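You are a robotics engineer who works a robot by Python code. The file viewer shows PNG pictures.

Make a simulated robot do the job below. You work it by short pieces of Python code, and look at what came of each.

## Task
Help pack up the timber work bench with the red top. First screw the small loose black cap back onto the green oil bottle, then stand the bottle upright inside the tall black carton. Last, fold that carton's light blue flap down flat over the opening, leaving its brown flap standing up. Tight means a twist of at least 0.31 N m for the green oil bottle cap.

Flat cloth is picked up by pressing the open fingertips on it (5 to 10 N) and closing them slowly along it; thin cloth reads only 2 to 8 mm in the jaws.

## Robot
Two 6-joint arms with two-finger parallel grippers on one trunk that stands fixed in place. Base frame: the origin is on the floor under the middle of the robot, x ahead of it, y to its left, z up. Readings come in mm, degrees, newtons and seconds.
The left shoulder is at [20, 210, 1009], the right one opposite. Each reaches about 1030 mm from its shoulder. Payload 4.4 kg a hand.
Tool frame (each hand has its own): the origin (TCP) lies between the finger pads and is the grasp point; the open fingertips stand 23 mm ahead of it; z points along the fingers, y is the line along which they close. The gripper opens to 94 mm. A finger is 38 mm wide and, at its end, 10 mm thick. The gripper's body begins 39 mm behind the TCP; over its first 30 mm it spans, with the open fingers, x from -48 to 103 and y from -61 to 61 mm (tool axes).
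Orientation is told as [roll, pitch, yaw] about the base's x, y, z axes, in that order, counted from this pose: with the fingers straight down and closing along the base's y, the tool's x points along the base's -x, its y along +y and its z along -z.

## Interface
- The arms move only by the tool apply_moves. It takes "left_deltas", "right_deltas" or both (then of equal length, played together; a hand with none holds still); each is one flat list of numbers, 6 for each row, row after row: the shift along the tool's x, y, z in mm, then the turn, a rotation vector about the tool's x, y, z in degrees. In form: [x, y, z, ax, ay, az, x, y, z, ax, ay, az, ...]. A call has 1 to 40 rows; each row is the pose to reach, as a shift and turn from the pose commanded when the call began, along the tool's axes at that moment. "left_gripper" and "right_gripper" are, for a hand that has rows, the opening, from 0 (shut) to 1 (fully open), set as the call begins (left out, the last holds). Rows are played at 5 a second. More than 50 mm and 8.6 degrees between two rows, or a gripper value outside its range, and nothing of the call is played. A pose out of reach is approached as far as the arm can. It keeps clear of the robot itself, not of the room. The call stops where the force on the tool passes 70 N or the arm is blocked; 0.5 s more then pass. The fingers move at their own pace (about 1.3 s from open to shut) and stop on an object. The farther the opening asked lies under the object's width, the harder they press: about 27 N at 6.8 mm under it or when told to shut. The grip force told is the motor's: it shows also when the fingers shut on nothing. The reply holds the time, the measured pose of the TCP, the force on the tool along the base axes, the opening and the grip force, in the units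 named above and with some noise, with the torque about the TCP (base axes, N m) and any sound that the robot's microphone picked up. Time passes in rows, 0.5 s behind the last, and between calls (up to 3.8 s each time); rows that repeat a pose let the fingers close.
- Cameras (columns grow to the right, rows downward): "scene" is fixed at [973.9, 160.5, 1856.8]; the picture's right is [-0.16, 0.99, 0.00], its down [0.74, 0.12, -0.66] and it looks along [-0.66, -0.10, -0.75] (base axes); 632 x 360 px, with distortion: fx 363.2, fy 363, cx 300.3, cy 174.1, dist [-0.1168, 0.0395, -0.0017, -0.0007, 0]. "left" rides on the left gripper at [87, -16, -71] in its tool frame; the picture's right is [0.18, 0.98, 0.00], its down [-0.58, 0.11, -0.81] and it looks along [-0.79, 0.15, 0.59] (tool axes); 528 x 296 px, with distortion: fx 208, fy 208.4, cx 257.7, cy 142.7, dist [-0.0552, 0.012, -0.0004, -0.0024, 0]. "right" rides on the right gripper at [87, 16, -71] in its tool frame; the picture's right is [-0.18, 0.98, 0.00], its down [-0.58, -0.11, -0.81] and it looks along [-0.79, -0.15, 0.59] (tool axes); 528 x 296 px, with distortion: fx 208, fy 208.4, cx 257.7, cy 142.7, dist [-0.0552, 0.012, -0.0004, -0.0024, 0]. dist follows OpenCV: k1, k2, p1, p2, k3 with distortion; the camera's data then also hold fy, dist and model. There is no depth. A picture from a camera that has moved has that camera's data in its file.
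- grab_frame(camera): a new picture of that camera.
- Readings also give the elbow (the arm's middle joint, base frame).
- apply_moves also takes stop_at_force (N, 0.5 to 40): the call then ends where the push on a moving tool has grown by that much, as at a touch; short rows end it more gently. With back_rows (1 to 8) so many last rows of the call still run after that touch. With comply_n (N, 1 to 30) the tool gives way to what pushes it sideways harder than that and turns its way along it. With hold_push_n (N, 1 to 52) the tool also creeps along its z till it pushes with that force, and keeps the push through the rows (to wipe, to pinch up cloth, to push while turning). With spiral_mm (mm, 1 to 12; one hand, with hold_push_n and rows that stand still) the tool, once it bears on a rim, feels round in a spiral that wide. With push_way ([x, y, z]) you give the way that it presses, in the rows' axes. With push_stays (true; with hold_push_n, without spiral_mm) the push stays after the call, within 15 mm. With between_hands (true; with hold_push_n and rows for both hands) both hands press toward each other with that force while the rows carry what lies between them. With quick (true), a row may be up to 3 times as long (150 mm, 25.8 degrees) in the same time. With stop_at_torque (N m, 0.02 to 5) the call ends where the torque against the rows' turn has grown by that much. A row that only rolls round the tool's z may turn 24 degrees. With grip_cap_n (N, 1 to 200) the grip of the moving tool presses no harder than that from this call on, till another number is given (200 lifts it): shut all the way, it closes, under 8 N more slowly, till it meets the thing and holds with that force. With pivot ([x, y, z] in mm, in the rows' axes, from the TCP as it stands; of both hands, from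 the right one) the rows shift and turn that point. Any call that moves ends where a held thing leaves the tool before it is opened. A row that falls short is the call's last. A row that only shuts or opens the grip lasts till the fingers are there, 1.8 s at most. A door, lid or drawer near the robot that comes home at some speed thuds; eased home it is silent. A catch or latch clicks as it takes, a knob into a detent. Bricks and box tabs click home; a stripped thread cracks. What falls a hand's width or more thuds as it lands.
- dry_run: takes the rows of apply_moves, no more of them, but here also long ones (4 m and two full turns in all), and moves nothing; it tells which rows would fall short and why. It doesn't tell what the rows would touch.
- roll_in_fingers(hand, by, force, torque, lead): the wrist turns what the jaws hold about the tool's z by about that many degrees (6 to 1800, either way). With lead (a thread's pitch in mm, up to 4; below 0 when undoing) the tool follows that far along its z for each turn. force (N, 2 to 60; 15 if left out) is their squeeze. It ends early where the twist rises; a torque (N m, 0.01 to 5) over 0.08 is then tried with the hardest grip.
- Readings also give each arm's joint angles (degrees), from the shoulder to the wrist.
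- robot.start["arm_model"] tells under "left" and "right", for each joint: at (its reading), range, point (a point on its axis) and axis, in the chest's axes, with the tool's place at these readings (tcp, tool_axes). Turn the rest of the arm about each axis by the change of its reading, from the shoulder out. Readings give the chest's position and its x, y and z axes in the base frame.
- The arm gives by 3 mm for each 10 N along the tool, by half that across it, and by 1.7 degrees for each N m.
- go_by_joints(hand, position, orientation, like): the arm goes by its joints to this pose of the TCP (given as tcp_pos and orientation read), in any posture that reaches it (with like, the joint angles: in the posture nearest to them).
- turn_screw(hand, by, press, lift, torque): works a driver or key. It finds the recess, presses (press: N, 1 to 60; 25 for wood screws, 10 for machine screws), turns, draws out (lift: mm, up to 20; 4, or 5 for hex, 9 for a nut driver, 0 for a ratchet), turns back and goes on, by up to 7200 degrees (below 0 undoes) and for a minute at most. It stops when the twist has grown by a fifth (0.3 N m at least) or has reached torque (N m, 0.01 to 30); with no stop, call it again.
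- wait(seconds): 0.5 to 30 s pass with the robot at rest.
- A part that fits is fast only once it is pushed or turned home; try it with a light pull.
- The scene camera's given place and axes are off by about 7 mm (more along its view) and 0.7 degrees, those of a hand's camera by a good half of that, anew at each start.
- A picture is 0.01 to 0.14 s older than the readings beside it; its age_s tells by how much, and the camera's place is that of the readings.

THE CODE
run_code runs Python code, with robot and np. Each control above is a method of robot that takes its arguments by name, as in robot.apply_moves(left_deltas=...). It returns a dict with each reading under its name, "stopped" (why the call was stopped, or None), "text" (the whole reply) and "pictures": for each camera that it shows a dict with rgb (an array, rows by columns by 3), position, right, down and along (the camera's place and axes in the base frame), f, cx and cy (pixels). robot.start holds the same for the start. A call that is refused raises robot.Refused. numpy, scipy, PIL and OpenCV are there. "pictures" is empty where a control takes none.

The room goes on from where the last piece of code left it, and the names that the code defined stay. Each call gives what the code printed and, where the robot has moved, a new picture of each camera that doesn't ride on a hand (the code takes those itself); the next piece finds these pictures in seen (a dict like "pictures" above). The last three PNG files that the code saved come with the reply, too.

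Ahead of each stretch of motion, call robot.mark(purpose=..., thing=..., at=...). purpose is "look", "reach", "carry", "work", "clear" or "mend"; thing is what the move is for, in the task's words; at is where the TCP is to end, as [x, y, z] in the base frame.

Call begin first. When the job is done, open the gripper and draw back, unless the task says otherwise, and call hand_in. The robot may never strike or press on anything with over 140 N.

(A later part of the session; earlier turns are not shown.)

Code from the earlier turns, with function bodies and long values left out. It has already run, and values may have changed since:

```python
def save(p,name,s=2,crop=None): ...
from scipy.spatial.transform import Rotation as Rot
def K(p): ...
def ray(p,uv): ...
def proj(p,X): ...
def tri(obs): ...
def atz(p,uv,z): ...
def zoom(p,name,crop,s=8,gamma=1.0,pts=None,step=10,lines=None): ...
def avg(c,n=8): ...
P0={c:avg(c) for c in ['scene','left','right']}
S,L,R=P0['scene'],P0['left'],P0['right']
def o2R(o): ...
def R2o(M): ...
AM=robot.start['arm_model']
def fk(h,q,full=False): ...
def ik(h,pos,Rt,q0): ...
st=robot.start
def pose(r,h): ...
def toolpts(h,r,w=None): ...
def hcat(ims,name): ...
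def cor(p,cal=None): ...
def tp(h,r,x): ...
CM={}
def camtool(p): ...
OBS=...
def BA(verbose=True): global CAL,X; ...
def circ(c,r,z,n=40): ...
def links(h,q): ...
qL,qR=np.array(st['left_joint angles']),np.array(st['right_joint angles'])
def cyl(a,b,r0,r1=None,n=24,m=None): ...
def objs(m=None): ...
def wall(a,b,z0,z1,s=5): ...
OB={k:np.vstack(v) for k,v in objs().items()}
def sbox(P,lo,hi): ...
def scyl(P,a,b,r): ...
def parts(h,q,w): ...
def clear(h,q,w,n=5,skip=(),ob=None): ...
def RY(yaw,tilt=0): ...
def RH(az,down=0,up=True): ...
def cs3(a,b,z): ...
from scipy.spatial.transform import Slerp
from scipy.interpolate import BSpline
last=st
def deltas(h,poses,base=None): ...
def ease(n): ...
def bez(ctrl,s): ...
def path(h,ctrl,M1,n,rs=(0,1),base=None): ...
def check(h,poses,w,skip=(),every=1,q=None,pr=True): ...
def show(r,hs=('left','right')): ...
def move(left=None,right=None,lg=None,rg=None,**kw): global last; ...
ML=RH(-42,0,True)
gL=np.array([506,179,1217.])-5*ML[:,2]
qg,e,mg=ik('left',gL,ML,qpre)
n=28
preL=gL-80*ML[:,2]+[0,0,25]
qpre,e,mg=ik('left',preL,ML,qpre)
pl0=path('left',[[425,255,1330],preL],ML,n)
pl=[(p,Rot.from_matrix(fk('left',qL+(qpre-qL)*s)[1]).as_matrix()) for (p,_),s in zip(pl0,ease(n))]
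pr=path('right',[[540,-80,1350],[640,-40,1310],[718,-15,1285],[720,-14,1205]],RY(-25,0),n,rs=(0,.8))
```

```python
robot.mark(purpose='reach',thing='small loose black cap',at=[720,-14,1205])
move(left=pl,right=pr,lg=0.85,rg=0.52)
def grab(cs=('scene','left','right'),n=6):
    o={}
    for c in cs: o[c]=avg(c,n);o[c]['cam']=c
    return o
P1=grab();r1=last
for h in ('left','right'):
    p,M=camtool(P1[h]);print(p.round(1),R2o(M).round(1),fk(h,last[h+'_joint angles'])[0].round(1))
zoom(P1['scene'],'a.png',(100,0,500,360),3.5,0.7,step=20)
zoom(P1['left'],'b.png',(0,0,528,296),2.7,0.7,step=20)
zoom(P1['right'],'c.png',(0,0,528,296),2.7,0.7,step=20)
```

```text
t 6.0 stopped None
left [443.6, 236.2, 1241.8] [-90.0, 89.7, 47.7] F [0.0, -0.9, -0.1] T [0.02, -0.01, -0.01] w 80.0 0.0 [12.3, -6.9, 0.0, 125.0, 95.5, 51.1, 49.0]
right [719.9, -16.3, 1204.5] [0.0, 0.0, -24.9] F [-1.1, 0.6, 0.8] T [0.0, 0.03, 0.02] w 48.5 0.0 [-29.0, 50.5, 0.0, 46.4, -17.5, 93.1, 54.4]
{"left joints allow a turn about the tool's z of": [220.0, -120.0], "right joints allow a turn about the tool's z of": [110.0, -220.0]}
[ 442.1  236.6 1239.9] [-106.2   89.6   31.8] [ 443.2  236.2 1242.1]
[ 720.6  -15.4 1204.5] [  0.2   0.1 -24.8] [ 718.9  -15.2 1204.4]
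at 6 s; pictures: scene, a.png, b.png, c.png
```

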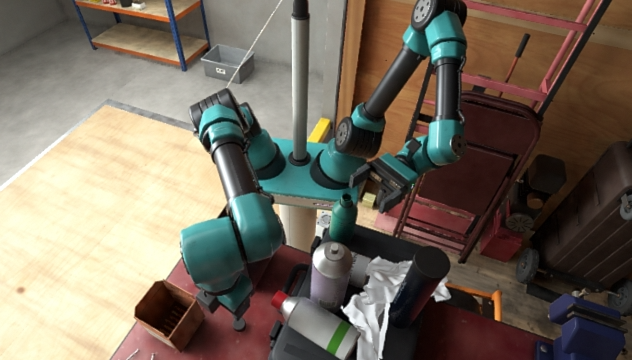

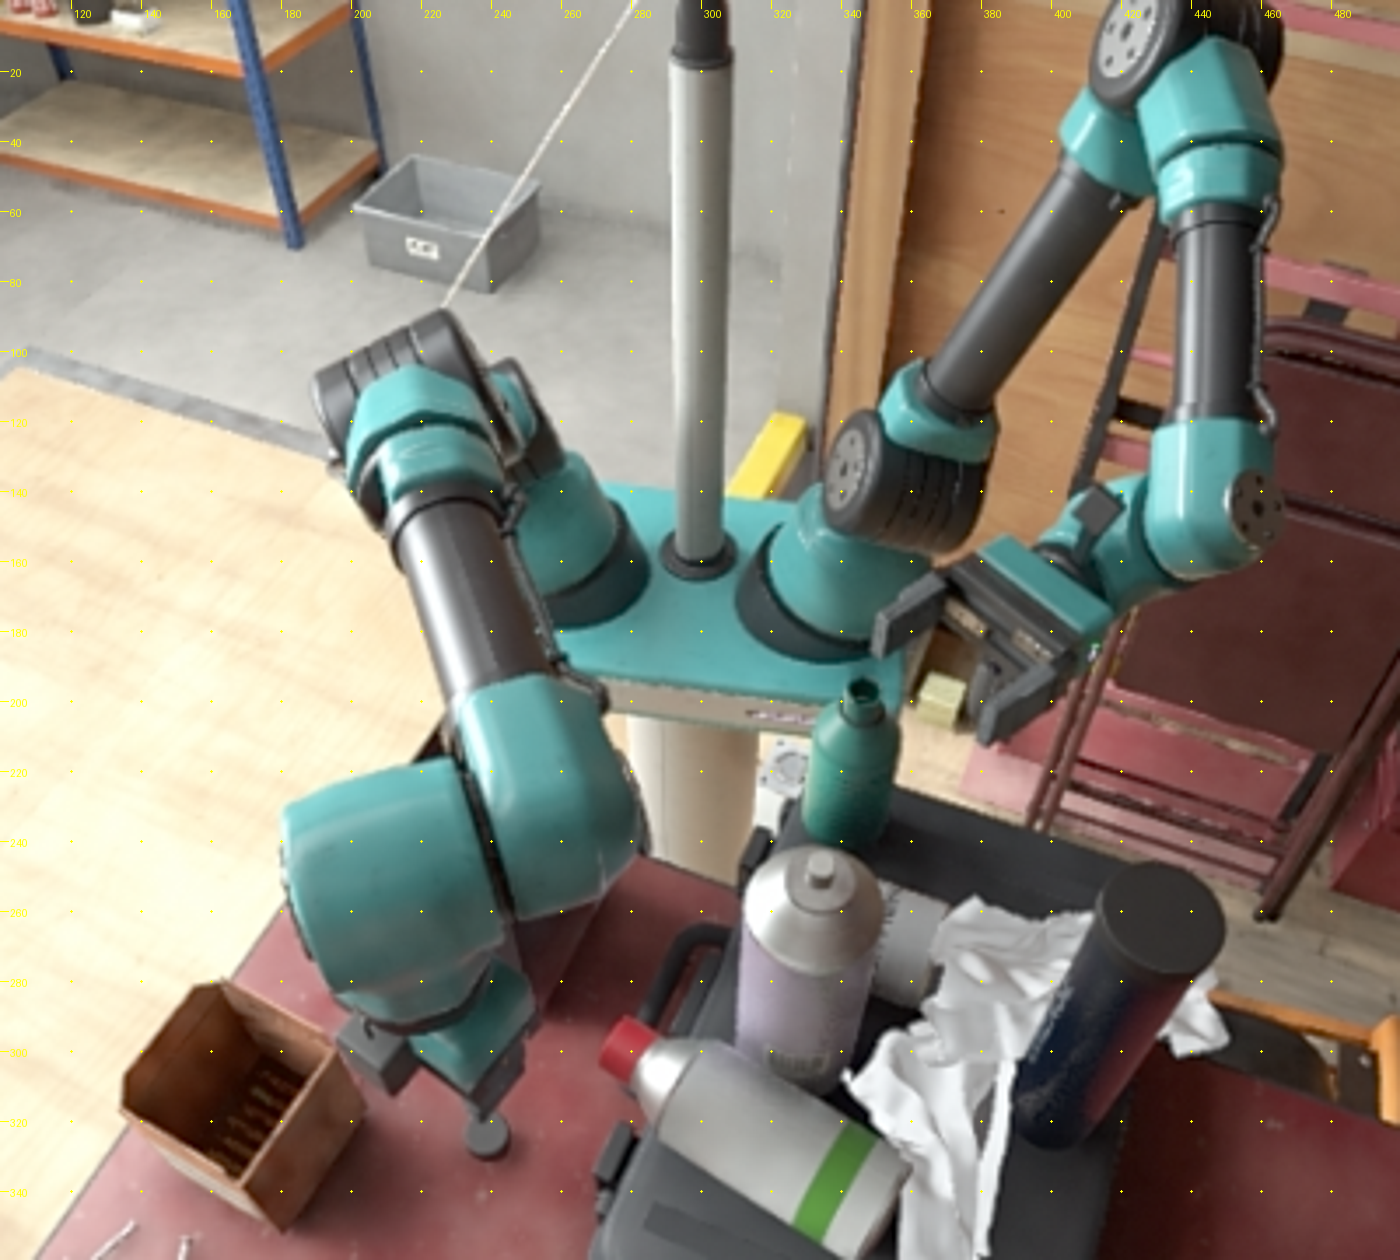

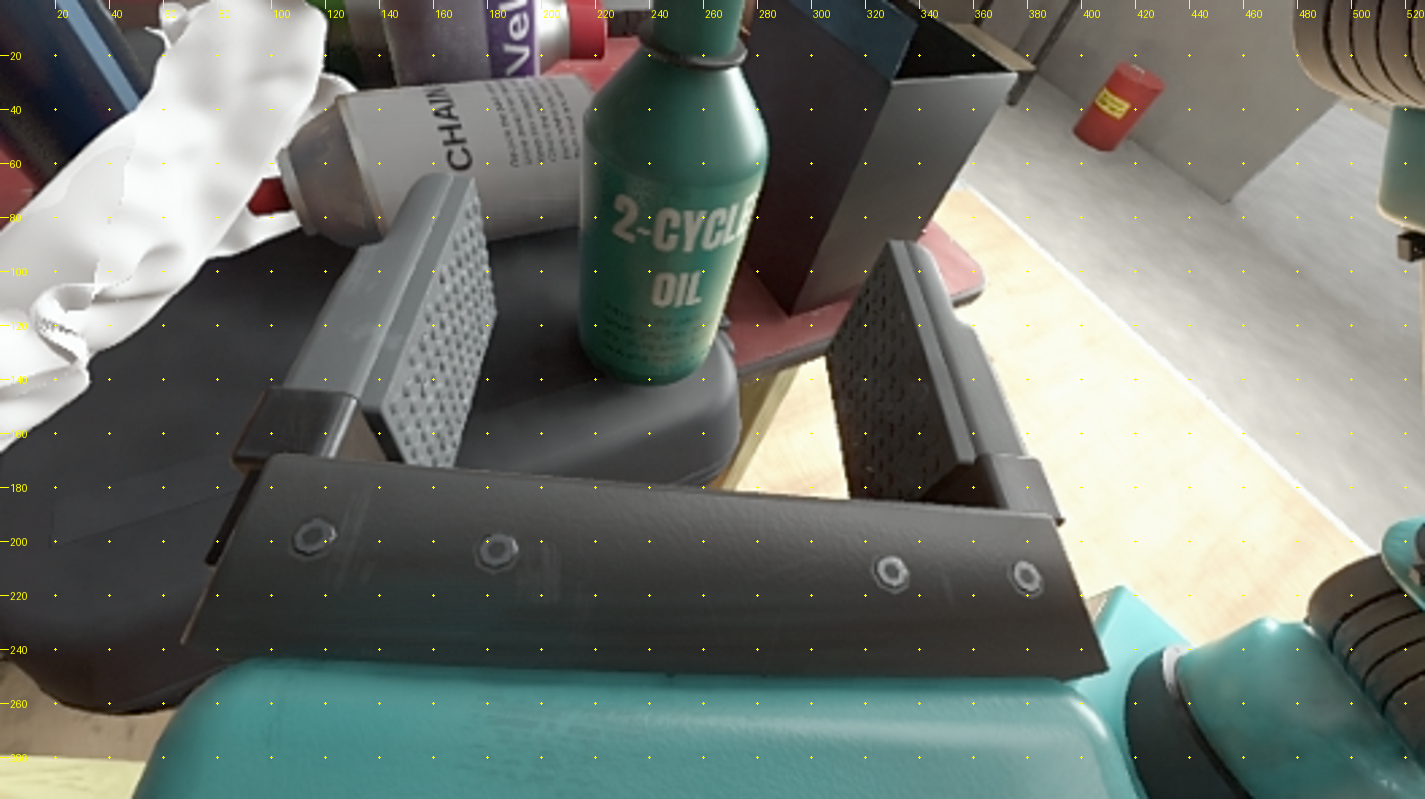

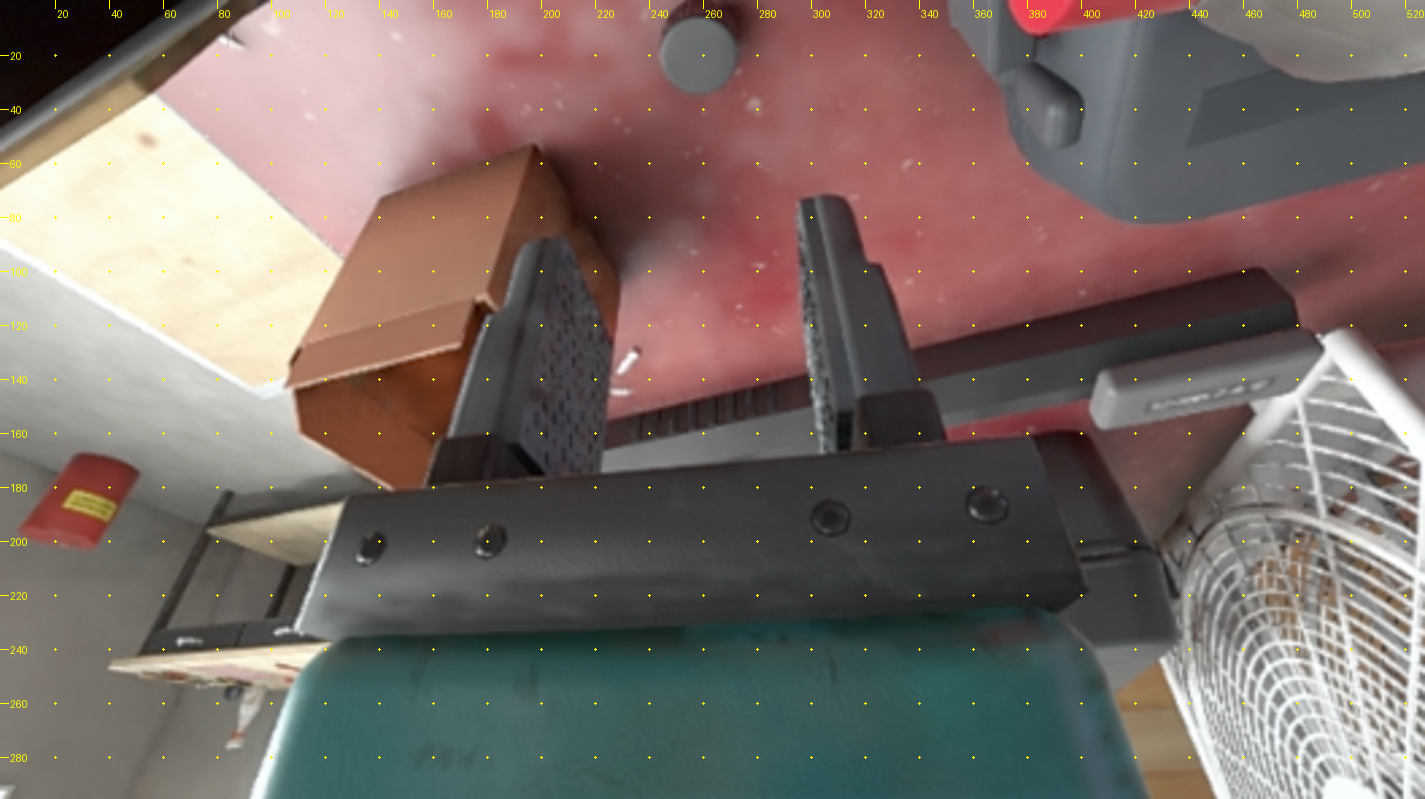

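```python
def orth(M): return Rot.from_matrix(M).as_matrix()
def fkp(r,h):
    p,M=fk(h,r[h+'_joint angles']);return p,orth(M)
CMD={}
for h,ps in (('left',pl),('right',pr)):
    d=np.array(deltas(h,ps,pose(st,h))[-6:]);p,M=fk(h,AM[h]['at']);M=orth(M)
    CMD[h]=(p+M@d[:3],M@Rot.from_rotvec(np.radians(d[3:])).as_matrix());print(CMD[h][0].round(1),fkp(last,h)[0].round(1),np.degrees(Rot.from_matrix(CMD[h][1].T@fkp(last,h)[1]).as_rotvec()).round(2))
# nominal camera mounts
for h,s in (('left',1),('right',-1)):
    B=orth(np.array([[.1845*s,.9828,0],[-.5805,.109*s,-.807],[-.793,.149*s,.590]]).T);CM[h]=(np.array([87,-16.3*s,-71.]),B)
def setpose(p,T):
    t,B=CM[p['cam']];p['position']=T[0]+T[1]@t;p['right'],p['down'],p['along']=(T[1]@B).T
for h in ('left','right'):
    p,M=fk(h,AM[h]['at']);setpose(P0[h],(p,orth(M)));setpose(P1[h],fkp(last,h))
def armlines(h,q):
    k=links(h,q);ax=(k['wr']-k['fe']);ax/=np.linalg.norm(ax);d=k['fe']-k['f0'];d/=np.linalg.norm(d);v=np.cross(ax,d)
    Ls=cyl(k['fe']-d*220,k['fe']-d*75,27,m=2)+cyl(k['fe']-ax*29,k['fe']+ax*29,42,m=2)+cyl(k['wr']-ax*40,k['wr']+ax*42,43,m=2)
    Ls.append(np.array([k['fe']-70*d+29*a*ax+38*b*v for a,b in [(1,1),(1,-1),(-1,-1),(-1,1),(1,1)]]))
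    return Ls
def boxl(h,q,lo,hi):
    p,M=fk(h,q);Ls=[]
    for z in (lo[2],hi[2]):Ls.append([[lo[0],lo[1],z],[hi[0],lo[1],z],[hi[0],hi[1],z],[lo[0],hi[1],z],[lo[0],lo[1],z]])
    return [np.array(l)@M.T+p for l in Ls]
ql,qr=last['left_joint angles'],last['right_joint angles']
S1=cor(P1['scene'])
zoom(S1,'a.png',(335,90,480,220),9,0.7,lines=armlines('left',ql)+boxl('left',ql,[-25,-52,-55],[25,52,-39])+boxl('left',ql,[78,-32,-95],[112,-2,-60]))
zoom(S1,'b.png',(170,130,300,335),5,0.7,lines=armlines('right',qr)+boxl('right',qr,[-25,-52,-55],[25,52,-39])+boxl('right',qr,[-48,-17,-85],[-25,17,-50]))
hcat([zoom(P1['left'],'c.png',(205,0,385,150),5,0.6),zoom(P1['right'],'c.png',(190,0,290,70),6,0.6)],'c.png')
```

```text
[ 443.2  236.  1242. ] [ 443.2  236.2 1242.1] [-0.2   0.12  0.22]
[ 719.4  -15.5 1205. ] [ 718.9  -15.2 1204.4] [-0.02  0.11 -0.16]
at 6 s; pictures: a.png, b.png, c.png
```

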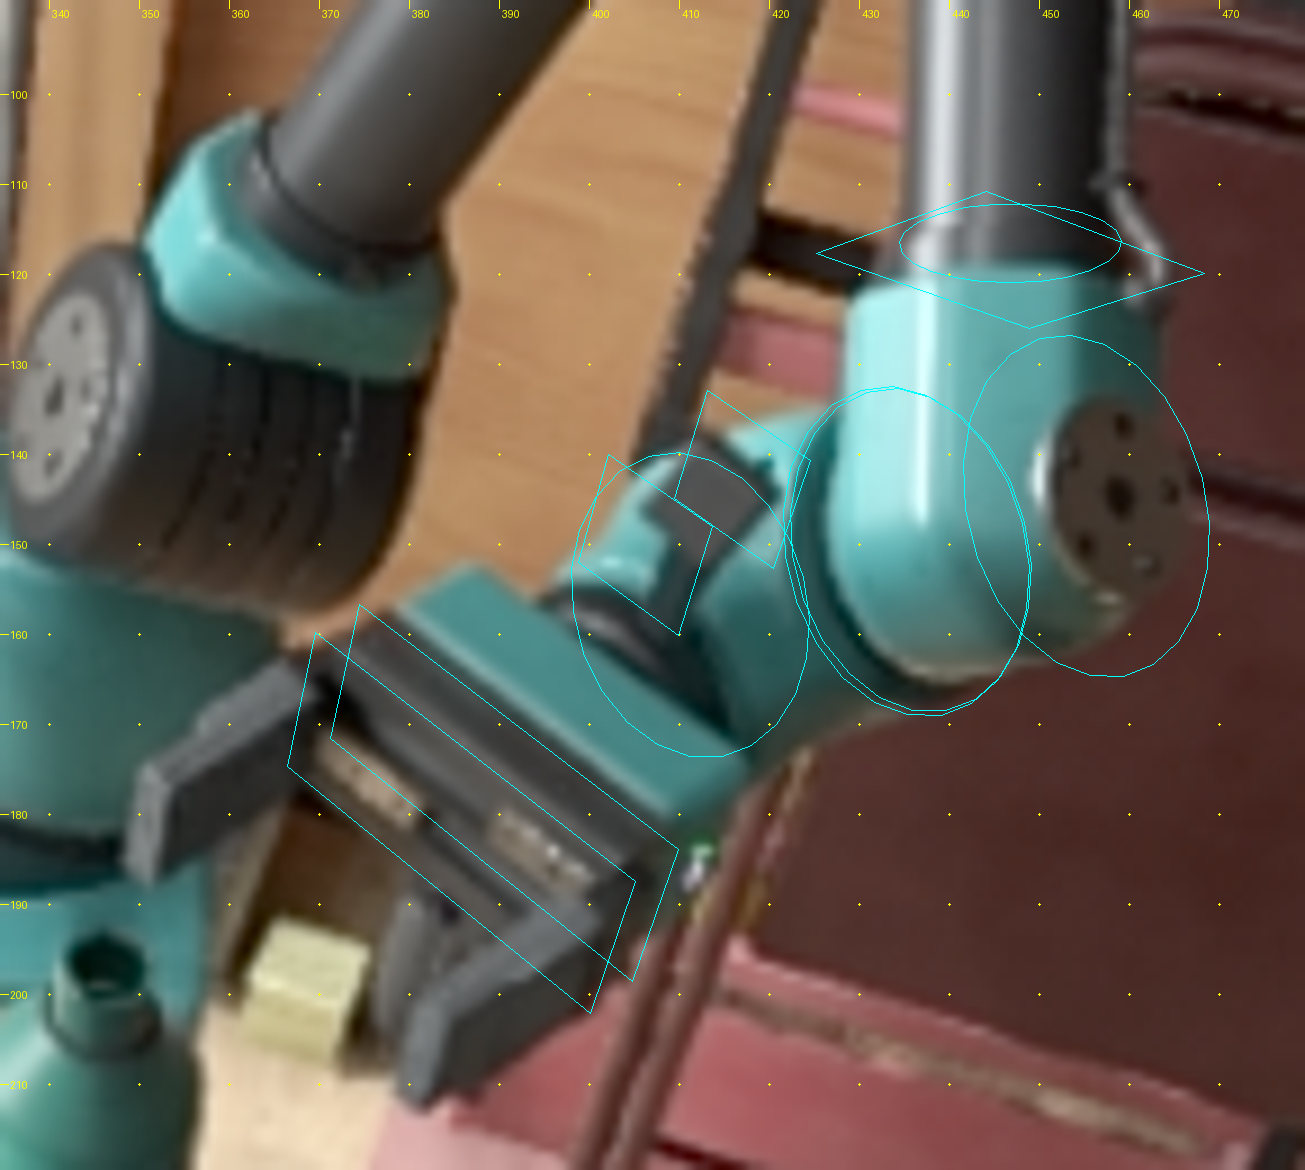

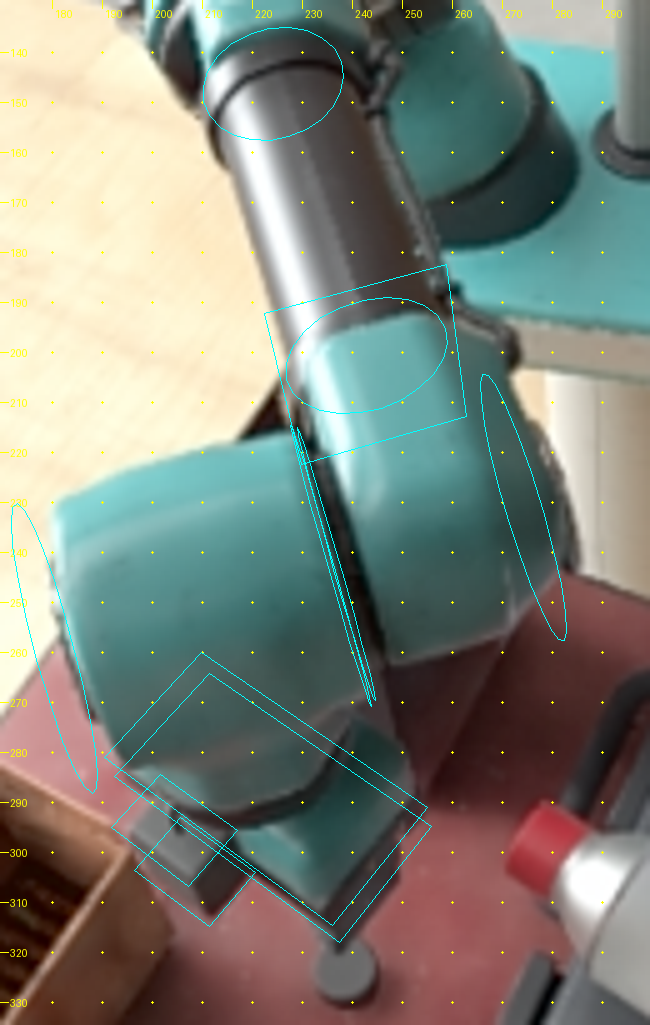

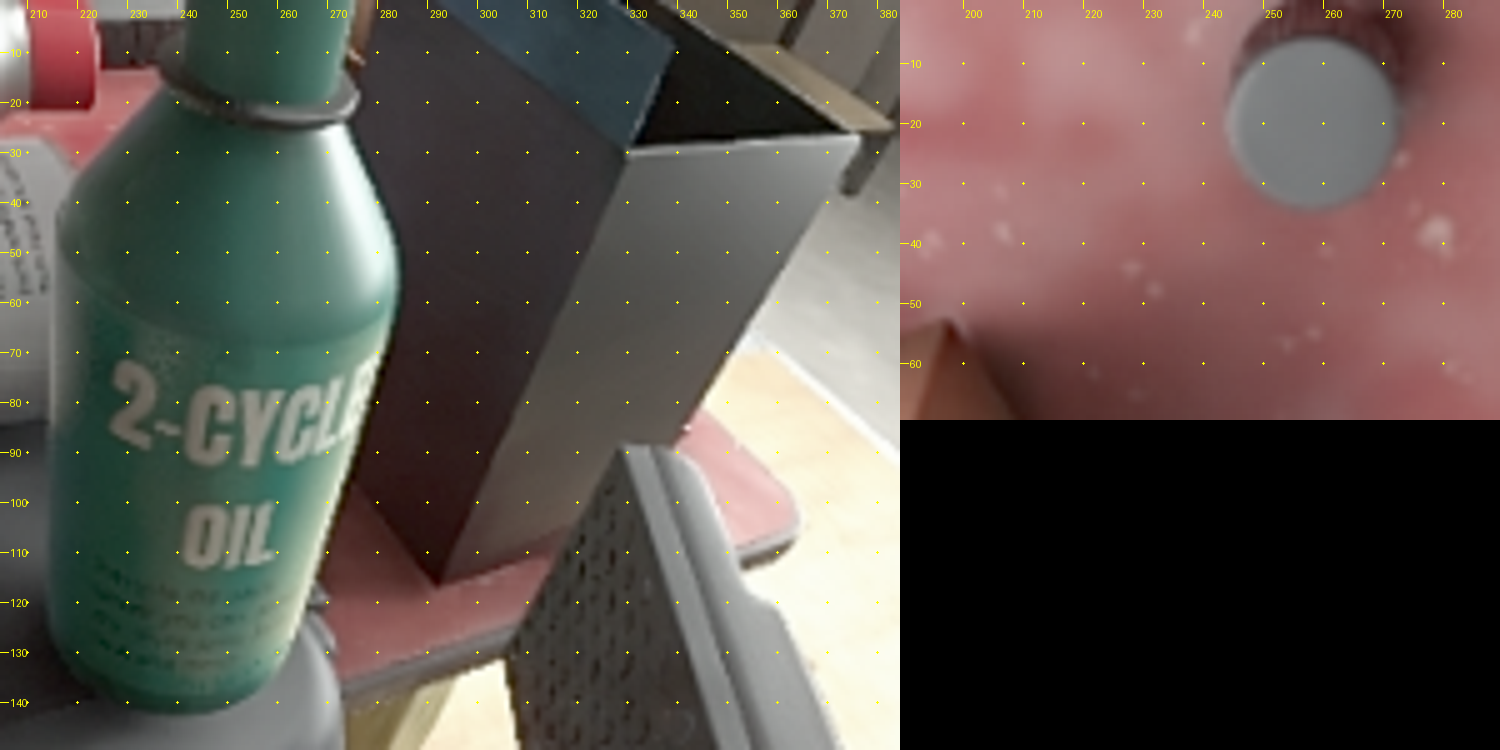

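```python
L1,R1=P1['left'],P1['right']
OBS['cap'].append((R1,(258,20.6)))
OBS['nl'].append((L1,(330,30)));OBS['nr'].append((L1,(376.5,26.5)));OBS['bn'].append((L1,(339.5,8.5)));OBS['nlb'].append((L1,(292.3,117)))
OBS['bbc']=[(S,(204.5,316.3)),(R1,(197.7,52.5)),(L,(71.5,50.5))]
OBS['spot2']=[(S,(237.2,341.2)),(R1,(278.8,38)),(L,(114.5,62.5))]
KNOWN=[(S,fk(h,AM[h]['at'])[0]+fk(h,AM[h]['at'])[1]@np.array(t,float),uv) for h,t,uv in [('right',(18.5,-47,23),(178.3,95)),('right',(-18.5,-47,23),(173,106.3)),('left',(18.5,47,23),(426.5,131.5)),('left',(-18.5,47,23),(430.3,145.5)),('left',(-18.5,-47,23),(376.5,143))]]
BA()
nk=X['neck'];cp=X['cap']
Ls=[circ(nk,10.7,nk[2]),circ(nk,13.3,nk[2]-16),circ(nk,27.5,nk[2]-42),circ(nk,27.5,nk[2]-125)]
hcat([zoom(cor(L1),'c.png',(205,0,305,150),6,0.6,lines=Ls),zoom(cor(R1),'c.png',(230,0,290,50),8,0.6,lines=[circ(cp,13.3,cp[2]),circ(cp,13.3,cp[2]-16)]),zoom(cor(L),'c.png',(90,35,125,70),10,0.6,lines=[circ(cp,13.3,cp[2]),circ(cp,13.3,cp[2]-16)])],'c.png')
```

```text
left [0.8 0.2] left [0.1 0.9] left [-0.2 -1. ] left [ 0.3 -0.5] left [-0.1  0.1] left [-0.3  0.4] right [-0.2 -0.3] right [ 0.  -0.1] right [-0.  0.] right [0.3 0.2] right [ 0.1 -0.3] right [-0.2  0.4] K [ 0.3 -0.1] K [0.2 0. ] K [-0.7 -0.2] K [-0.6 -0.3] K [0.2 0.1] 
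 neck [ 506.3  179.1 1282.5] [0.6 0.1] [-0.3  0.1] [-0.  -0.2] 
 cap [ 717.1  -12.7 1070.5] [-0.4  0.1] [0.  1.3] [-0.1 -0.3] 
 nr [ 499.   -70.1 1218.4] [-0.4  0.2] [0.3 0. ] [0.2 0.1] 
 fr [ 613.7  -98.  1217.4] [-0.1 -0. ] [ 0.1 -0.1] 
 fl [ 635.7   -4.2 1219.2] [ 0.1 -0.5] [-0.6  0.5] [ 0.4 -0.2] 
 nl [ 522.6   24.8 1218.6] [0.6 0.2] [-0.2  0.2] [0.3 0.1] 
 bn [ 523.1   24.4 1244.6] [0.1 0. ] [-0.2 -0.4] [-0.1 -0.3] 
 bf [ 6.2620e+02 -1.2000e+00  1.2453e+03] [0.3 0.6] [-0.4 -0. ] [ 0.2 -0.1] 
 brr [ 613.2  -95.4 1235.5] [-0.9 -0. ] [ 0.7 -0.2] 
 brl [ 633.7   -7.  1235.8] [-1.1  0.1] [ 0.9 -0.2] 
 nlb [ 522.8   25.1 1054.2] [ 0.2 -1.6] [-0.5  0.4] [-0.3  0.3] 
 flb [ 635.2   -2.3 1054.3] [0.4 0.2] [-0.3 -0. ] 
 frb [ 610.2  -98.8 1050.8] [ 0.7 -0. ] [-0.6  0.2] 
 spot [ 620.2 -137.3 1055. ] [0.1 0. ] [-0.1  0. ] 
 spray [ 664.5  163.8 1352. ] [-0.4  0.2] [ 0.4 -0. ] 
 redcap [ 688.4   72.4 1172.1] [-0.1 -0. ] [0.1 0. ] 
 bbc [ 711.1  -91.4 1057.5] [ 0.7 -0. ] [0.6 0.2] [ -1.3 -10.6] 
 spot2 [ 750.3   -8.6 1055.2] [-0.2 -0.1] [-0.2 -0.1] [0.5 0.3] 
 {'scene': array([-3.21, -1.68, 15.32,  0.41,  0.23, -0.29]), 'left': array([ 4.71, -0.73,  5.51, -0.13, -0.33,  0.51]), 'right': array([ 0.09,  0.62, -3.04, -0.02,  0.24,  0.01])} [-28.00871418  18.45847558  22.94301626   0.25271261]
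at 6 s; pictures: c.png
```

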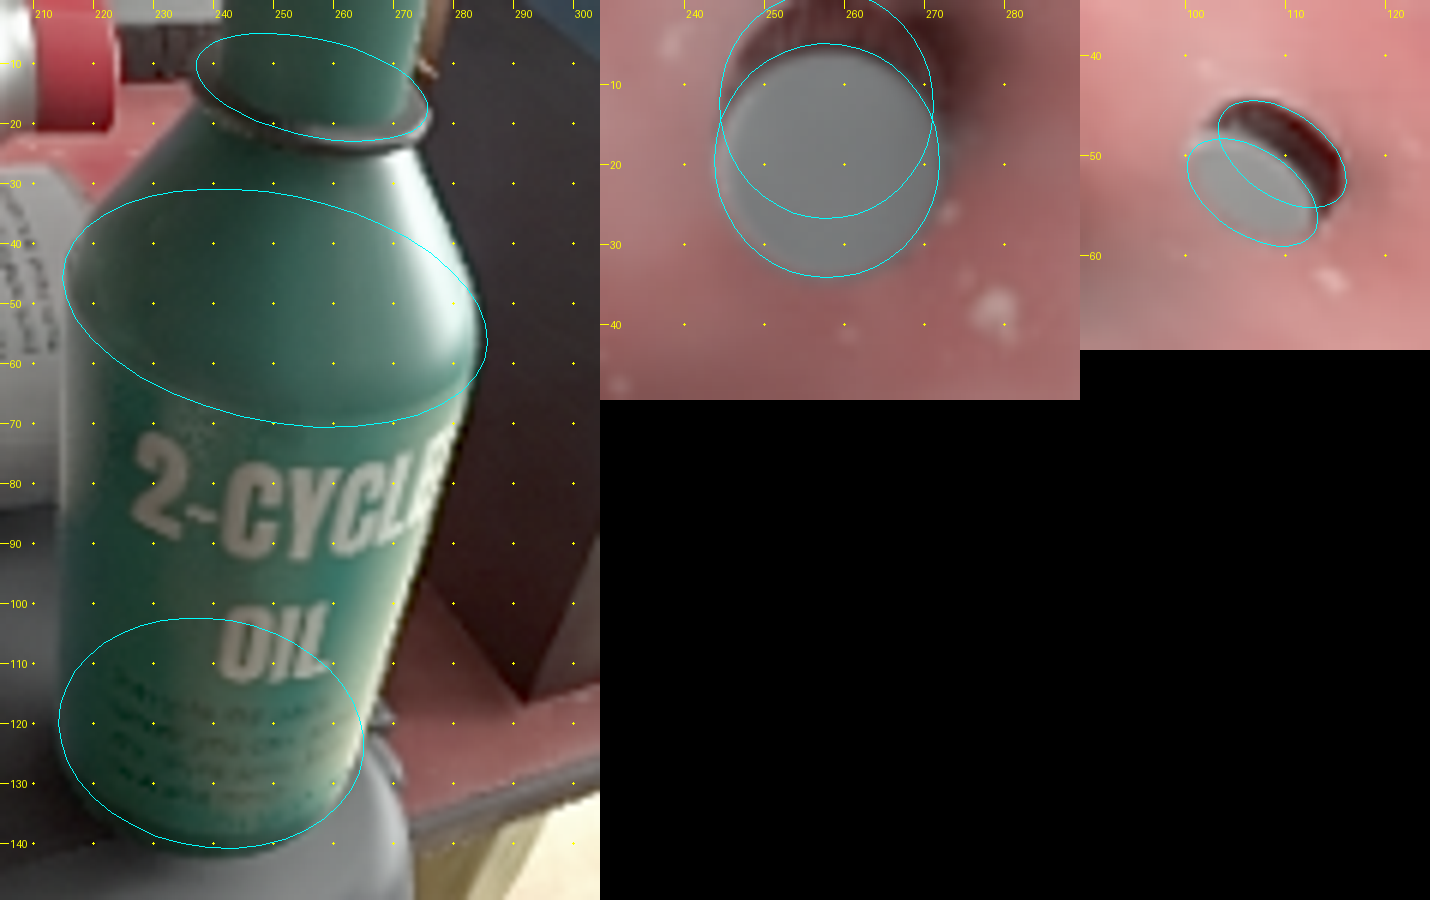

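```python
OBS['bbc']=OBS['bbc'][:2];BA(False);nk=X['neck'];cp=X['cap'];print(nk,cp,X['spot2'])
def parts(h,q,w):
    pos,Rt=fk(h,q);k=links(h,q);s=1 if h=='right' else -1
    T=lambda P:(P-pos)@Rt
    ax=(k['wr']-k['fe']);ax/=np.linalg.norm(ax);d=k['fe']-k['f0'];d/=np.linalg.norm(d);F=np.array([d,ax,np.cross(d,ax)]).T
    return {'f+':lambda P:sbox(T(P),[-19,w/2,-39],[19,w/2+13,23]),'f-':lambda P:sbox(T(P),[-19,-w/2-13,-39],[19,-w/2,23]),
     'body':lambda P:sbox(T(P),[-25,-max(52,w/2+14),-90],[25,max(52,w/2+14),-39]),'box':lambda P:sbox(T(P),[-48,-18,-85],[-20,18,-45]),
     'cam':lambda P:np.minimum(sbox(T(P),[76,16*s-16,-95],[112,16*s+16,-59]),sbox(T(P),[20,8*s-16,-100],[90,8*s+16,-72])),
     'flange':lambda P:scyl(P,pos-Rt[:,2]*90,k['wr'],40),'wrist':lambda P:np.minimum(scyl(P,k['wr']-42*ax,k['wr']+42*ax,43),scyl(P,k['fe']-33*ax,k['fe']+30*ax,38)),
     'house':lambda P:sbox((P-k['fe'])@F,[-62,-21,-26],[0,21,26])-8,
     'fore':lambda P:np.minimum(scyl(P,k['f0'],k['fe'],28),scyl(P,k['f0']-d*120,k['f0']+d*30,42)),'upper':lambda P:scyl(P,k['sh'],k['el'],60)}
def cappose(yaw,tilt,depth=10):
    M=RY(yaw,tilt);tip=np.array([cp[0],cp[1],cp[2]-depth]);return tip-23*M[:,2],M
for yaw in (-20,-30,-35,-40,-50):
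  for tilt in (0,8,12,15,18):
    p,M=cappose(yaw,tilt,9.5);q,e,mg=ik('right',p,M,qr);print(yaw,tilt,p.round(),clear('right',q,45,5))
```

```text
[ 506.63368491  179.14977299 1282.26165156] [ 717.55231433  -13.08430517 1069.00720616] [ 750.83118498   -8.84869885 1054.25222916]
-20 0 [ 718.  -13. 1083.] [(-2, 'house', 'blue'), (5, 'fore', 'blue'), (6, 'house', 'brown'), (11, 'cam', 'carton'), (17, 'fore', 'brown')]
-20 8 [ 721.  -14. 1082.] [(10, 'fore', 'blue'), (12, 'cam', 'carton'), (18, 'fore', 'brown'), (19, 'house', 'blue'), (20, 'house', 'brown')]
-20 12 [ 722.  -15. 1082.] [(12, 'fore', 'blue'), (16, 'cam', 'carton'), (18, 'fore', 'brown'), (26, 'body', 'bbox'), (28, 'cam', 'blue')]
-20 15 [ 723.  -15. 1082.] [(12, 'fore', 'blue'), (16, 'fore', 'brown'), (19, 'cam', 'carton'), (25, 'body', 'bbox'), (29, 'cam', 'blue')]
-20 18 [ 724.  -16. 1081.] [(13, 'fore', 'blue'), (13, 'fore', 'brown'), (19, 'cam', 'carton'), (25, 'body', 'bbox'), (26, 'fore', 'carton')]
-30 0 [ 718.  -13. 1083.] [(-2, 'house', 'blue'), (5, 'fore', 'blue'), (6, 'house', 'brown'), (17, 'fore', 'brown'), (22, 'house', 'carton')]
-30 8 [ 720.  -15. 1082.] [(11, 'fore', 'blue'), (16, 'house', 'blue'), (18, 'house', 'brown'), (19, 'fore', 'brown'), (21, 'body', 'bbox')]
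-30 12 [ 722.  -15. 1082.] [(14, 'fore', 'blue'), (19, 'fore', 'brown'), (20, 'body', 'bbox'), (24, 'cam', 'lying'), (26, 'cam', 'carton')]
-30 15 [ 723.  -16. 1082.] [(18, 'body', 'bbox'), (18, 'fore', 'blue'), (20, 'fore', 'brown'), (24, 'cam', 'lying'), (28, 'cam', 'carton')]
-30 18 [ 724.  -17. 1081.] [(17, 'body', 'bbox'), (18, 'fore', 'brown'), (21, 'fore', 'blue'), (24, 'cam', 'lying'), (31, 'cam', 'carton')]
-35 0 [ 718.  -13. 1083.] [(-2, 'house', 'blue'), (5, 'fore', 'blue'), (6, 'house', 'brown'), (17, 'fore', 'brown'), (18, 'cam', 'lying')]
-35 8 [ 720.  -15. 1082.] [(12, 'fore', 'blue'), (15, 'house', 'blue'), (17, 'cam', 'lying'), (17, 'house', 'brown'), (19, 'fore', 'brown')]
-35 12 [ 721.  -16. 1082.] [(16, 'fore', 'blue'), (17, 'body', 'bbox'), (17, 'cam', 'lying'), (20, 'fore', 'brown'), (24, 'house', 'blue')]
-35 15 [ 722.  -16. 1082.] [(16, 'body', 'bbox'), (17, 'cam', 'lying'), (21, 'fore', 'blue'), (21, 'fore', 'brown'), (31, 'house', 'blue')]
-35 18 [ 723.  -17. 1081.] [(14, 'body', 'bbox'), (18, 'cam', 'lying'), (19, 'fore', 'brown'), (24, 'fore', 'blue'), (32, 'flange', 'bbox')]
-40 0 [ 718.  -13. 1083.] [(-2, 'house', 'blue'), (5, 'fore', 'blue'), (6, 'house', 'brown'), (11, 'cam', 'lying'), (17, 'fore', 'brown')]
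-40 8 [ 720.  -15. 1082.] [(10, 'cam', 'lying'), (13, 'fore', 'blue'), (13, 'house', 'blue'), (16, 'house', 'brown'), (17, 'body', 'bbox')]
-40 12 [ 721.  -16. 1082.] [(10, 'cam', 'lying'), (15, 'body', 'bbox'), (18, 'fore', 'blue'), (22, 'fore', 'brown'), (22, 'house', 'blue')]
-40 15 [ 722.  -17. 1082.] [(11, 'cam', 'lying'), (13, 'body', 'bbox'), (23, 'fore', 'blue'), (23, 'fore', 'brown'), (29, 'house', 'blue')]
-40 18 [ 723.  -18. 1081.] [(11, 'body', 'bbox'), (11, 'cam', 'lying'), (21, 'fore', 'brown'), (27, 'fore', 'blue'), (29, 'flange', 'bbox')]
-50 0 [ 718.  -13. 1083.] [(-2, 'cam', 'lying'), (-2, 'house', 'blue'), (5, 'fore', 'blue'), (6, 'house', 'brown'), (7, 'cam', 'case')]
-50 8 [ 720.  -16. 1082.] [(-5, 'cam', 'lying'), (10, 'house', 'blue'), (13, 'fore', 'blue'), (14, 'house', 'brown'), (15, 'cam', 'case')]
-50 12 [ 721.  -17. 1082.] [(-3, 'cam', 'lying'), (11, 'body', 'bbox'), (17, 'house', 'blue'), (19, 'house', 'brown'), (20, 'cam', 'case')]
-50 15 [ 721.  -18. 1082.] [(-1, 'cam', 'lying'), (8, 'body', 'bbox'), (23, 'house', 'blue'), (24, 'fore', 'brown'), (24, 'house', 'brown')]
-50 18 [ 722.  -19. 1081.] [(0, 'cam', 'lying'), (8, 'body', 'bbox'), (23, 'box', 'bbox'), (24, 'flange', 'bbox'), (25, 'fore', 'brown')]
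at 6 s; pictures: none, as the robot has not moved
```

```python
def pose(r,h):  # commanded pose for planning, joint-based pose otherwise
    return CMD[h] if r is last else fkp(r,h)
def move(left=None,right=None,lg=None,rg=None,**kw):
    global last
    a={}
    if left:a['left_deltas']=deltas('left',left)
    if right:a['right_deltas']=deltas('right',right)
    if lg is not None:a['left_gripper']=lg
    if rg is not None:a['right_gripper']=rg
    last=robot.apply_moves(**a,**kw);show(last)
    for h,ps in (('left',left),('right',right)):
        if ps:
            CMD[h]=fkp(last,h) if (last['stopped'] or 'hold_push_n' in kw or 'comply_n' in kw) else (np.array(ps[-1][0],float),ps[-1][1])
            print(h,'fk',fkp(last,h)[0].round(1),'aim',np.round(ps[-1][0],1))
    return last
gL=np.array([nk[0],nk[1],1220.])-5*ML[:,2]
gR,MR=cappose(-30,10,9.5)
n=9
pl=path('left',[gL-35*ML[:,2],gL],ML,n)
pr=path('right',[gR+[0,0,35]],MR,n)
check('left',pl,80,every=2);check('right',pr,49,every=2)
robot.mark(purpose='reach',thing='small loose black cap and green oil bottle',at=[float(v) for v in gR])
move(left=pl,right=pr)
P2=grab()
for h in ('left','right'): setpose(P2[h],fkp(last,h))
zoom(P2['scene'],'a.png',(130,130,460,360),4,0.7,step=20)
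zoom(cor(P2['left']),'b.png',(0,0,528,200),2.7,0.7,step=20,lines=Ls)
zoom(cor(P2['right']),'c.png',(130,0,400,200),5,0.7,step=20,lines=[circ(cp,13.2,cp[2]),circ(cp,13.2,cp[2]-15)])
```

```text
0 [ 447.  233. 1240.] d 5 0.0 [ 12.  -6. 125.  96.  50.  48.] 0.0 22.0 [(42, 'f+', 'bottle'), (43, 'f-', 'bottle')]
2 [ 460.  221. 1232.] d 11 0.0 [ 10.  -4. 125.  99.  50.  45.] 0.0 22.1 [(29, 'f+', 'bottle'), (29, 'f-', 'bottle')]
4 [ 477.  206. 1225.] d 12 0.0 [  9.  -1. 124. 102.  48.  42.] 0.0 22.7 [(16, 'f+', 'bottle'), (17, 'f-', 'bottle')]
6 [ 493.  191. 1221.] d 11 0.0 [  7.   1. 123. 105.  47.  40.] 0.0 23.8 [(11, 'f+', 'bottle'), (14, 'f-', 'bottle')]
8 [ 503.  182. 1220.] d 5 0.0 [  5.   3. 122. 106.  46.  38.] 0.0 24.6 [(12, 'f+', 'bottle'), (13, 'f-', 'bottle')]
0 [ 719.  -15. 1200.] d 5 0.7 [-29.  51.  47. -17.  93.  55.] 0.0 22.1 [(30, 'cam', 'blue'), (37, 'cam', 'brown')]
2 [ 720.  -15. 1180.] d 11 1.4 [-28.  51.  48. -15.  92.  56.] 0.0 23.0 [(23, 'cam', 'blue'), (30, 'cam', 'brown')]
4 [ 720.  -15. 1155.] d 13 1.7 [-27.  52.  50. -13.  91.  57.] 0.0 24.0 [(24, 'cam', 'blue'), (25, 'cam', 'brown')]
6 [ 721.  -15. 1131.] d 11 1.4 [-26.  53.  51. -11.  90.  58.] 0.0 24.8 [(23, 'cam', 'carton'), (24, 'body', 'bbox')]
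8 [ 721.  -15. 1117.] d 5 0.7 [-25.  53.  51. -10.  90.  58.] 0.0 25.2 [(23, 'body', 'bbox'), (24, 'cam', 'lying')]
t 8.2 stopped None
left [502.4, 184.2, 1219.3] [-88.2, 89.8, 49.7] F [-0.4, 0.7, 0.2] T [-0.01, -0.01, -0.02] w 80.0 0.1 [5.5, 2.8, 0.0, 122.4, 106.1, 46.8, 38.3]
right [721.9, -14.5, 1117.4] [-0.1, 9.8, -30.1] F [-0.2, -0.4, 0.3] T [0.0, -0.02, 0.0] w 48.5 0.1 [-25.2, 53.6, 0.0, 50.9, -9.8, 89.9, 58.0]
{"left joints allow a turn about the tool's z of": [210.0, -130.0], "right joints allow a turn about the tool's z of": [110.0, -230.0]}
left fk [ 502.2  182.6 1220. ] aim [ 502.9  182.5 1220. ]
right fk [ 722.2  -14.4 1116.6] aim [ 721.   -15.1 1117.2]
at 8 s; pictures: scene, a.png, b.png, c.png
```

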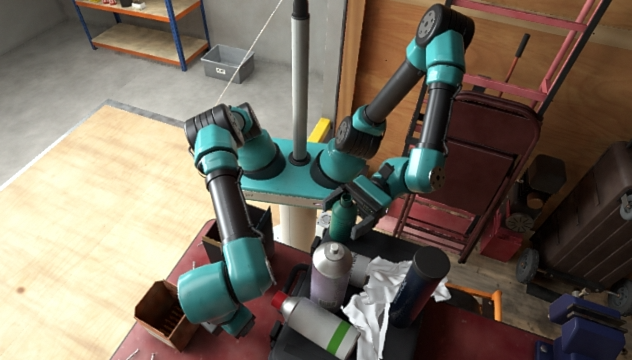

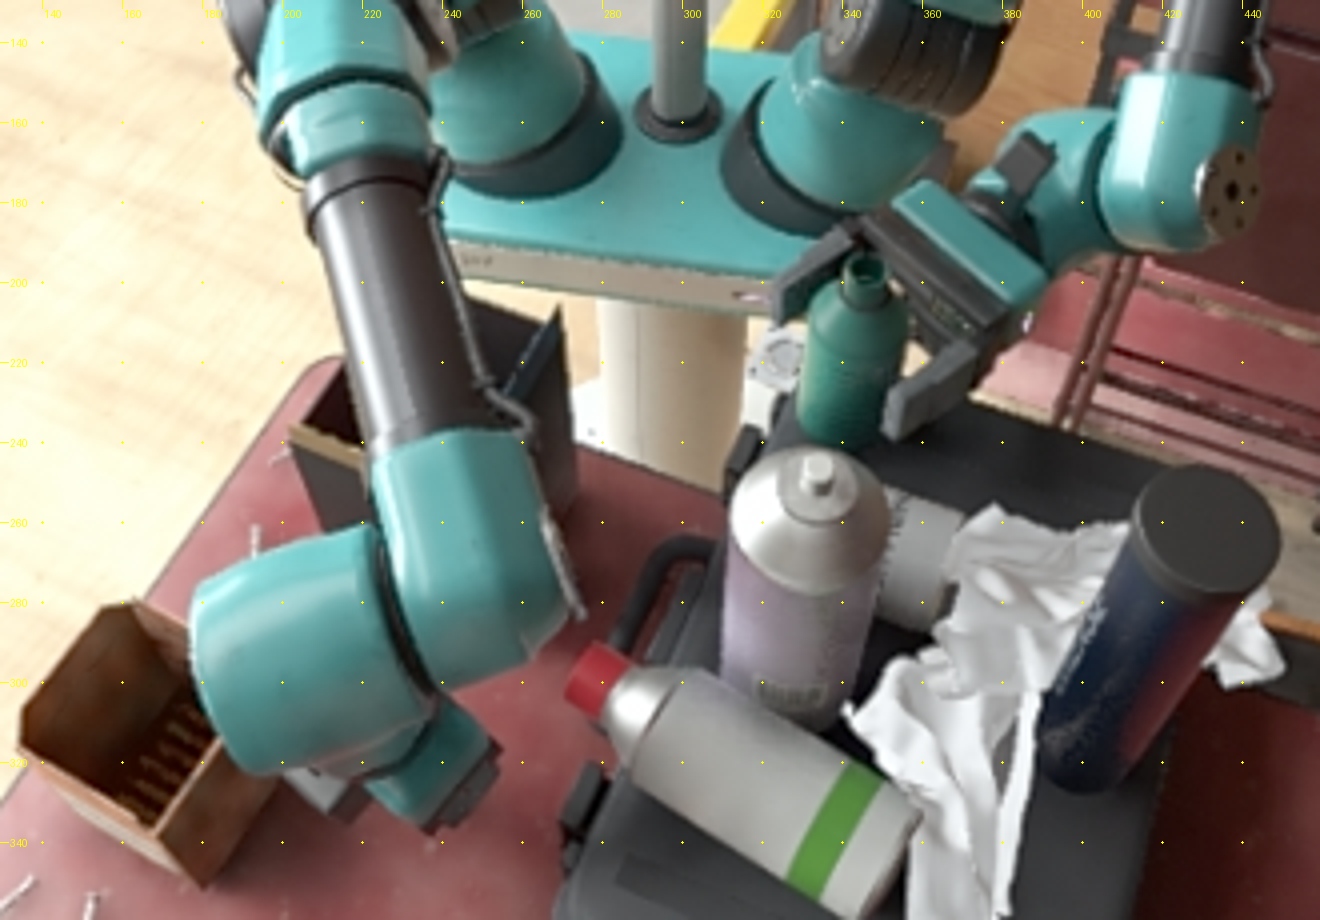

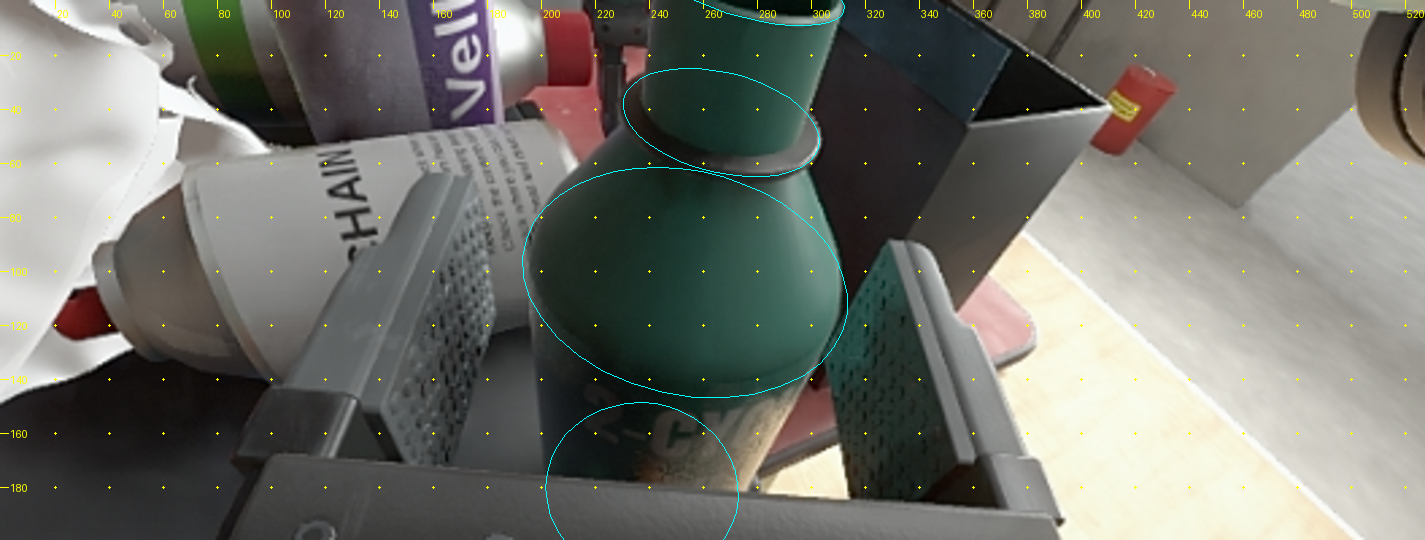

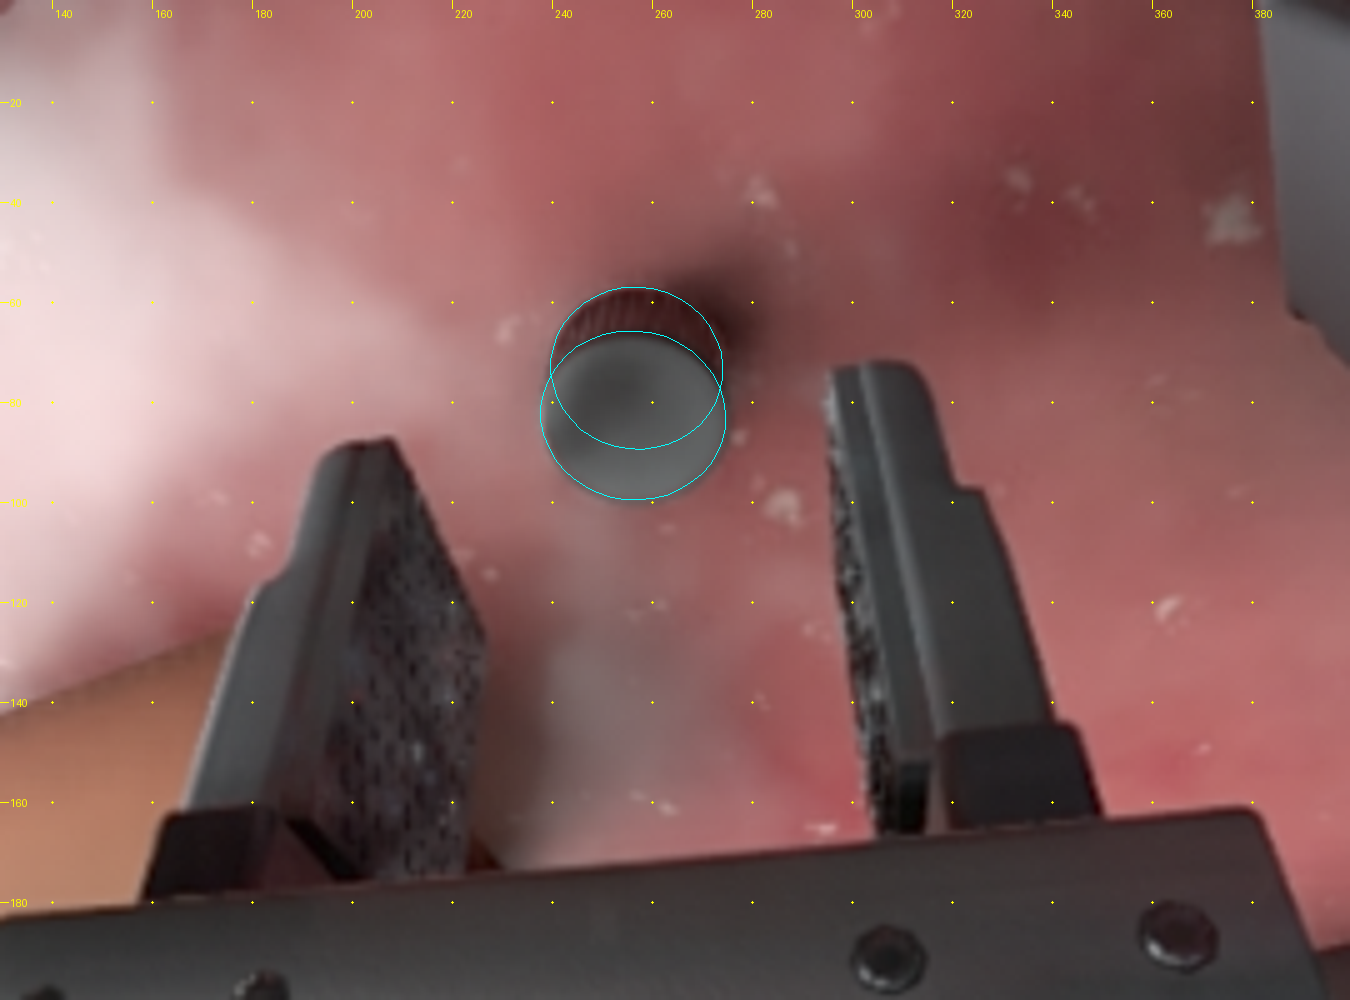

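```python
def hold(h,n): return [CMD[h]]*n
pr=path('right',[gR],MR,6)
move(left=hold('left',6),right=pr,lg=0,stop_at_force=4)
if not last['stopped']:
    move(right=hold('right',1),rg=0)
def grabp(cs=('scene','left','right')):
    P=grab(cs)
    for h in ('left','right'):
        if h in P:setpose(P[h],fkp(last,h))
    return P
P3=grabp();T3=fkp(last,'right')
zoom(P3['scene'],'a.png',(130,130,460,360),4,0.7,step=20)
zoom(cor(P3['left']),'b.png',(130,0,400,200),5,0.6,step=20,lines=Ls)
zoom(cor(P3['right']),'c.png',(180,50,330,180),8,0.6,lines=[circ(cp,13.2,cp[2]),circ(cp,13.2,cp[2]-15)])
```

```text
t 10.1 stopped None
left [502.3, 184.0, 1219.2] [-38.1, 89.9, 99.7] F [-0.2, 0.4, 0.9] T [-0.01, 0.01, -0.03] w 51.5 26.9 [5.5, 2.8, 0.0, 122.5, 106.1, 46.6, 38.6]
right [720.5, -14.9, 1083.1] [0.0, 9.7, -30.0] F [-0.5, 0.5, -0.6] T [0.0, -0.02, -0.01] w 48.5 0.0 [-24.4, 53.4, 0.0, 56.2, -10.0, 84.6, 58.2]
{"left joints allow a turn about the tool's z of": [210.0, -130.0], "right joints allow a turn about the tool's z of": [110.0, -230.0]}
left fk [ 502.   182.6 1218.8] aim [ 502.9  182.5 1220. ]
right fk [ 720.8  -15.2 1082.9] aim [ 721.   -15.1 1082.2]
t 10.9 stopped None
left [502.3, 184.0, 1219.2] [-37.0, 89.9, 100.9] F [-0.7, -0.9, -0.6] T [-0.01, 0.0, 0.02] w 51.5 27.1 [5.5, 2.8, 0.0, 122.5, 106.1, 46.6, 38.6]
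right [720.5, -14.8, 1083.1] [0.0, 9.7, -30.0] F [0.5, -0.2, 0.4] T [-0.02, 0.02, -0.02] w 26.6 27.4 [-24.4, 53.4, 0.0, 56.2, -10.0, 84.6, 58.2]
{'left_mean force': [-0.31, 0.16, -0.04], 'right_mean force': [-0.25, -0.05, 0.14], "right joints allow a turn about the tool's z of": [110.0, -230.0]}
right fk [ 720.8  -15.2 1082.9] aim [ 721.   -15.1 1082.2]
at 11 s; pictures: scene, a.png, b.png, c.png
```

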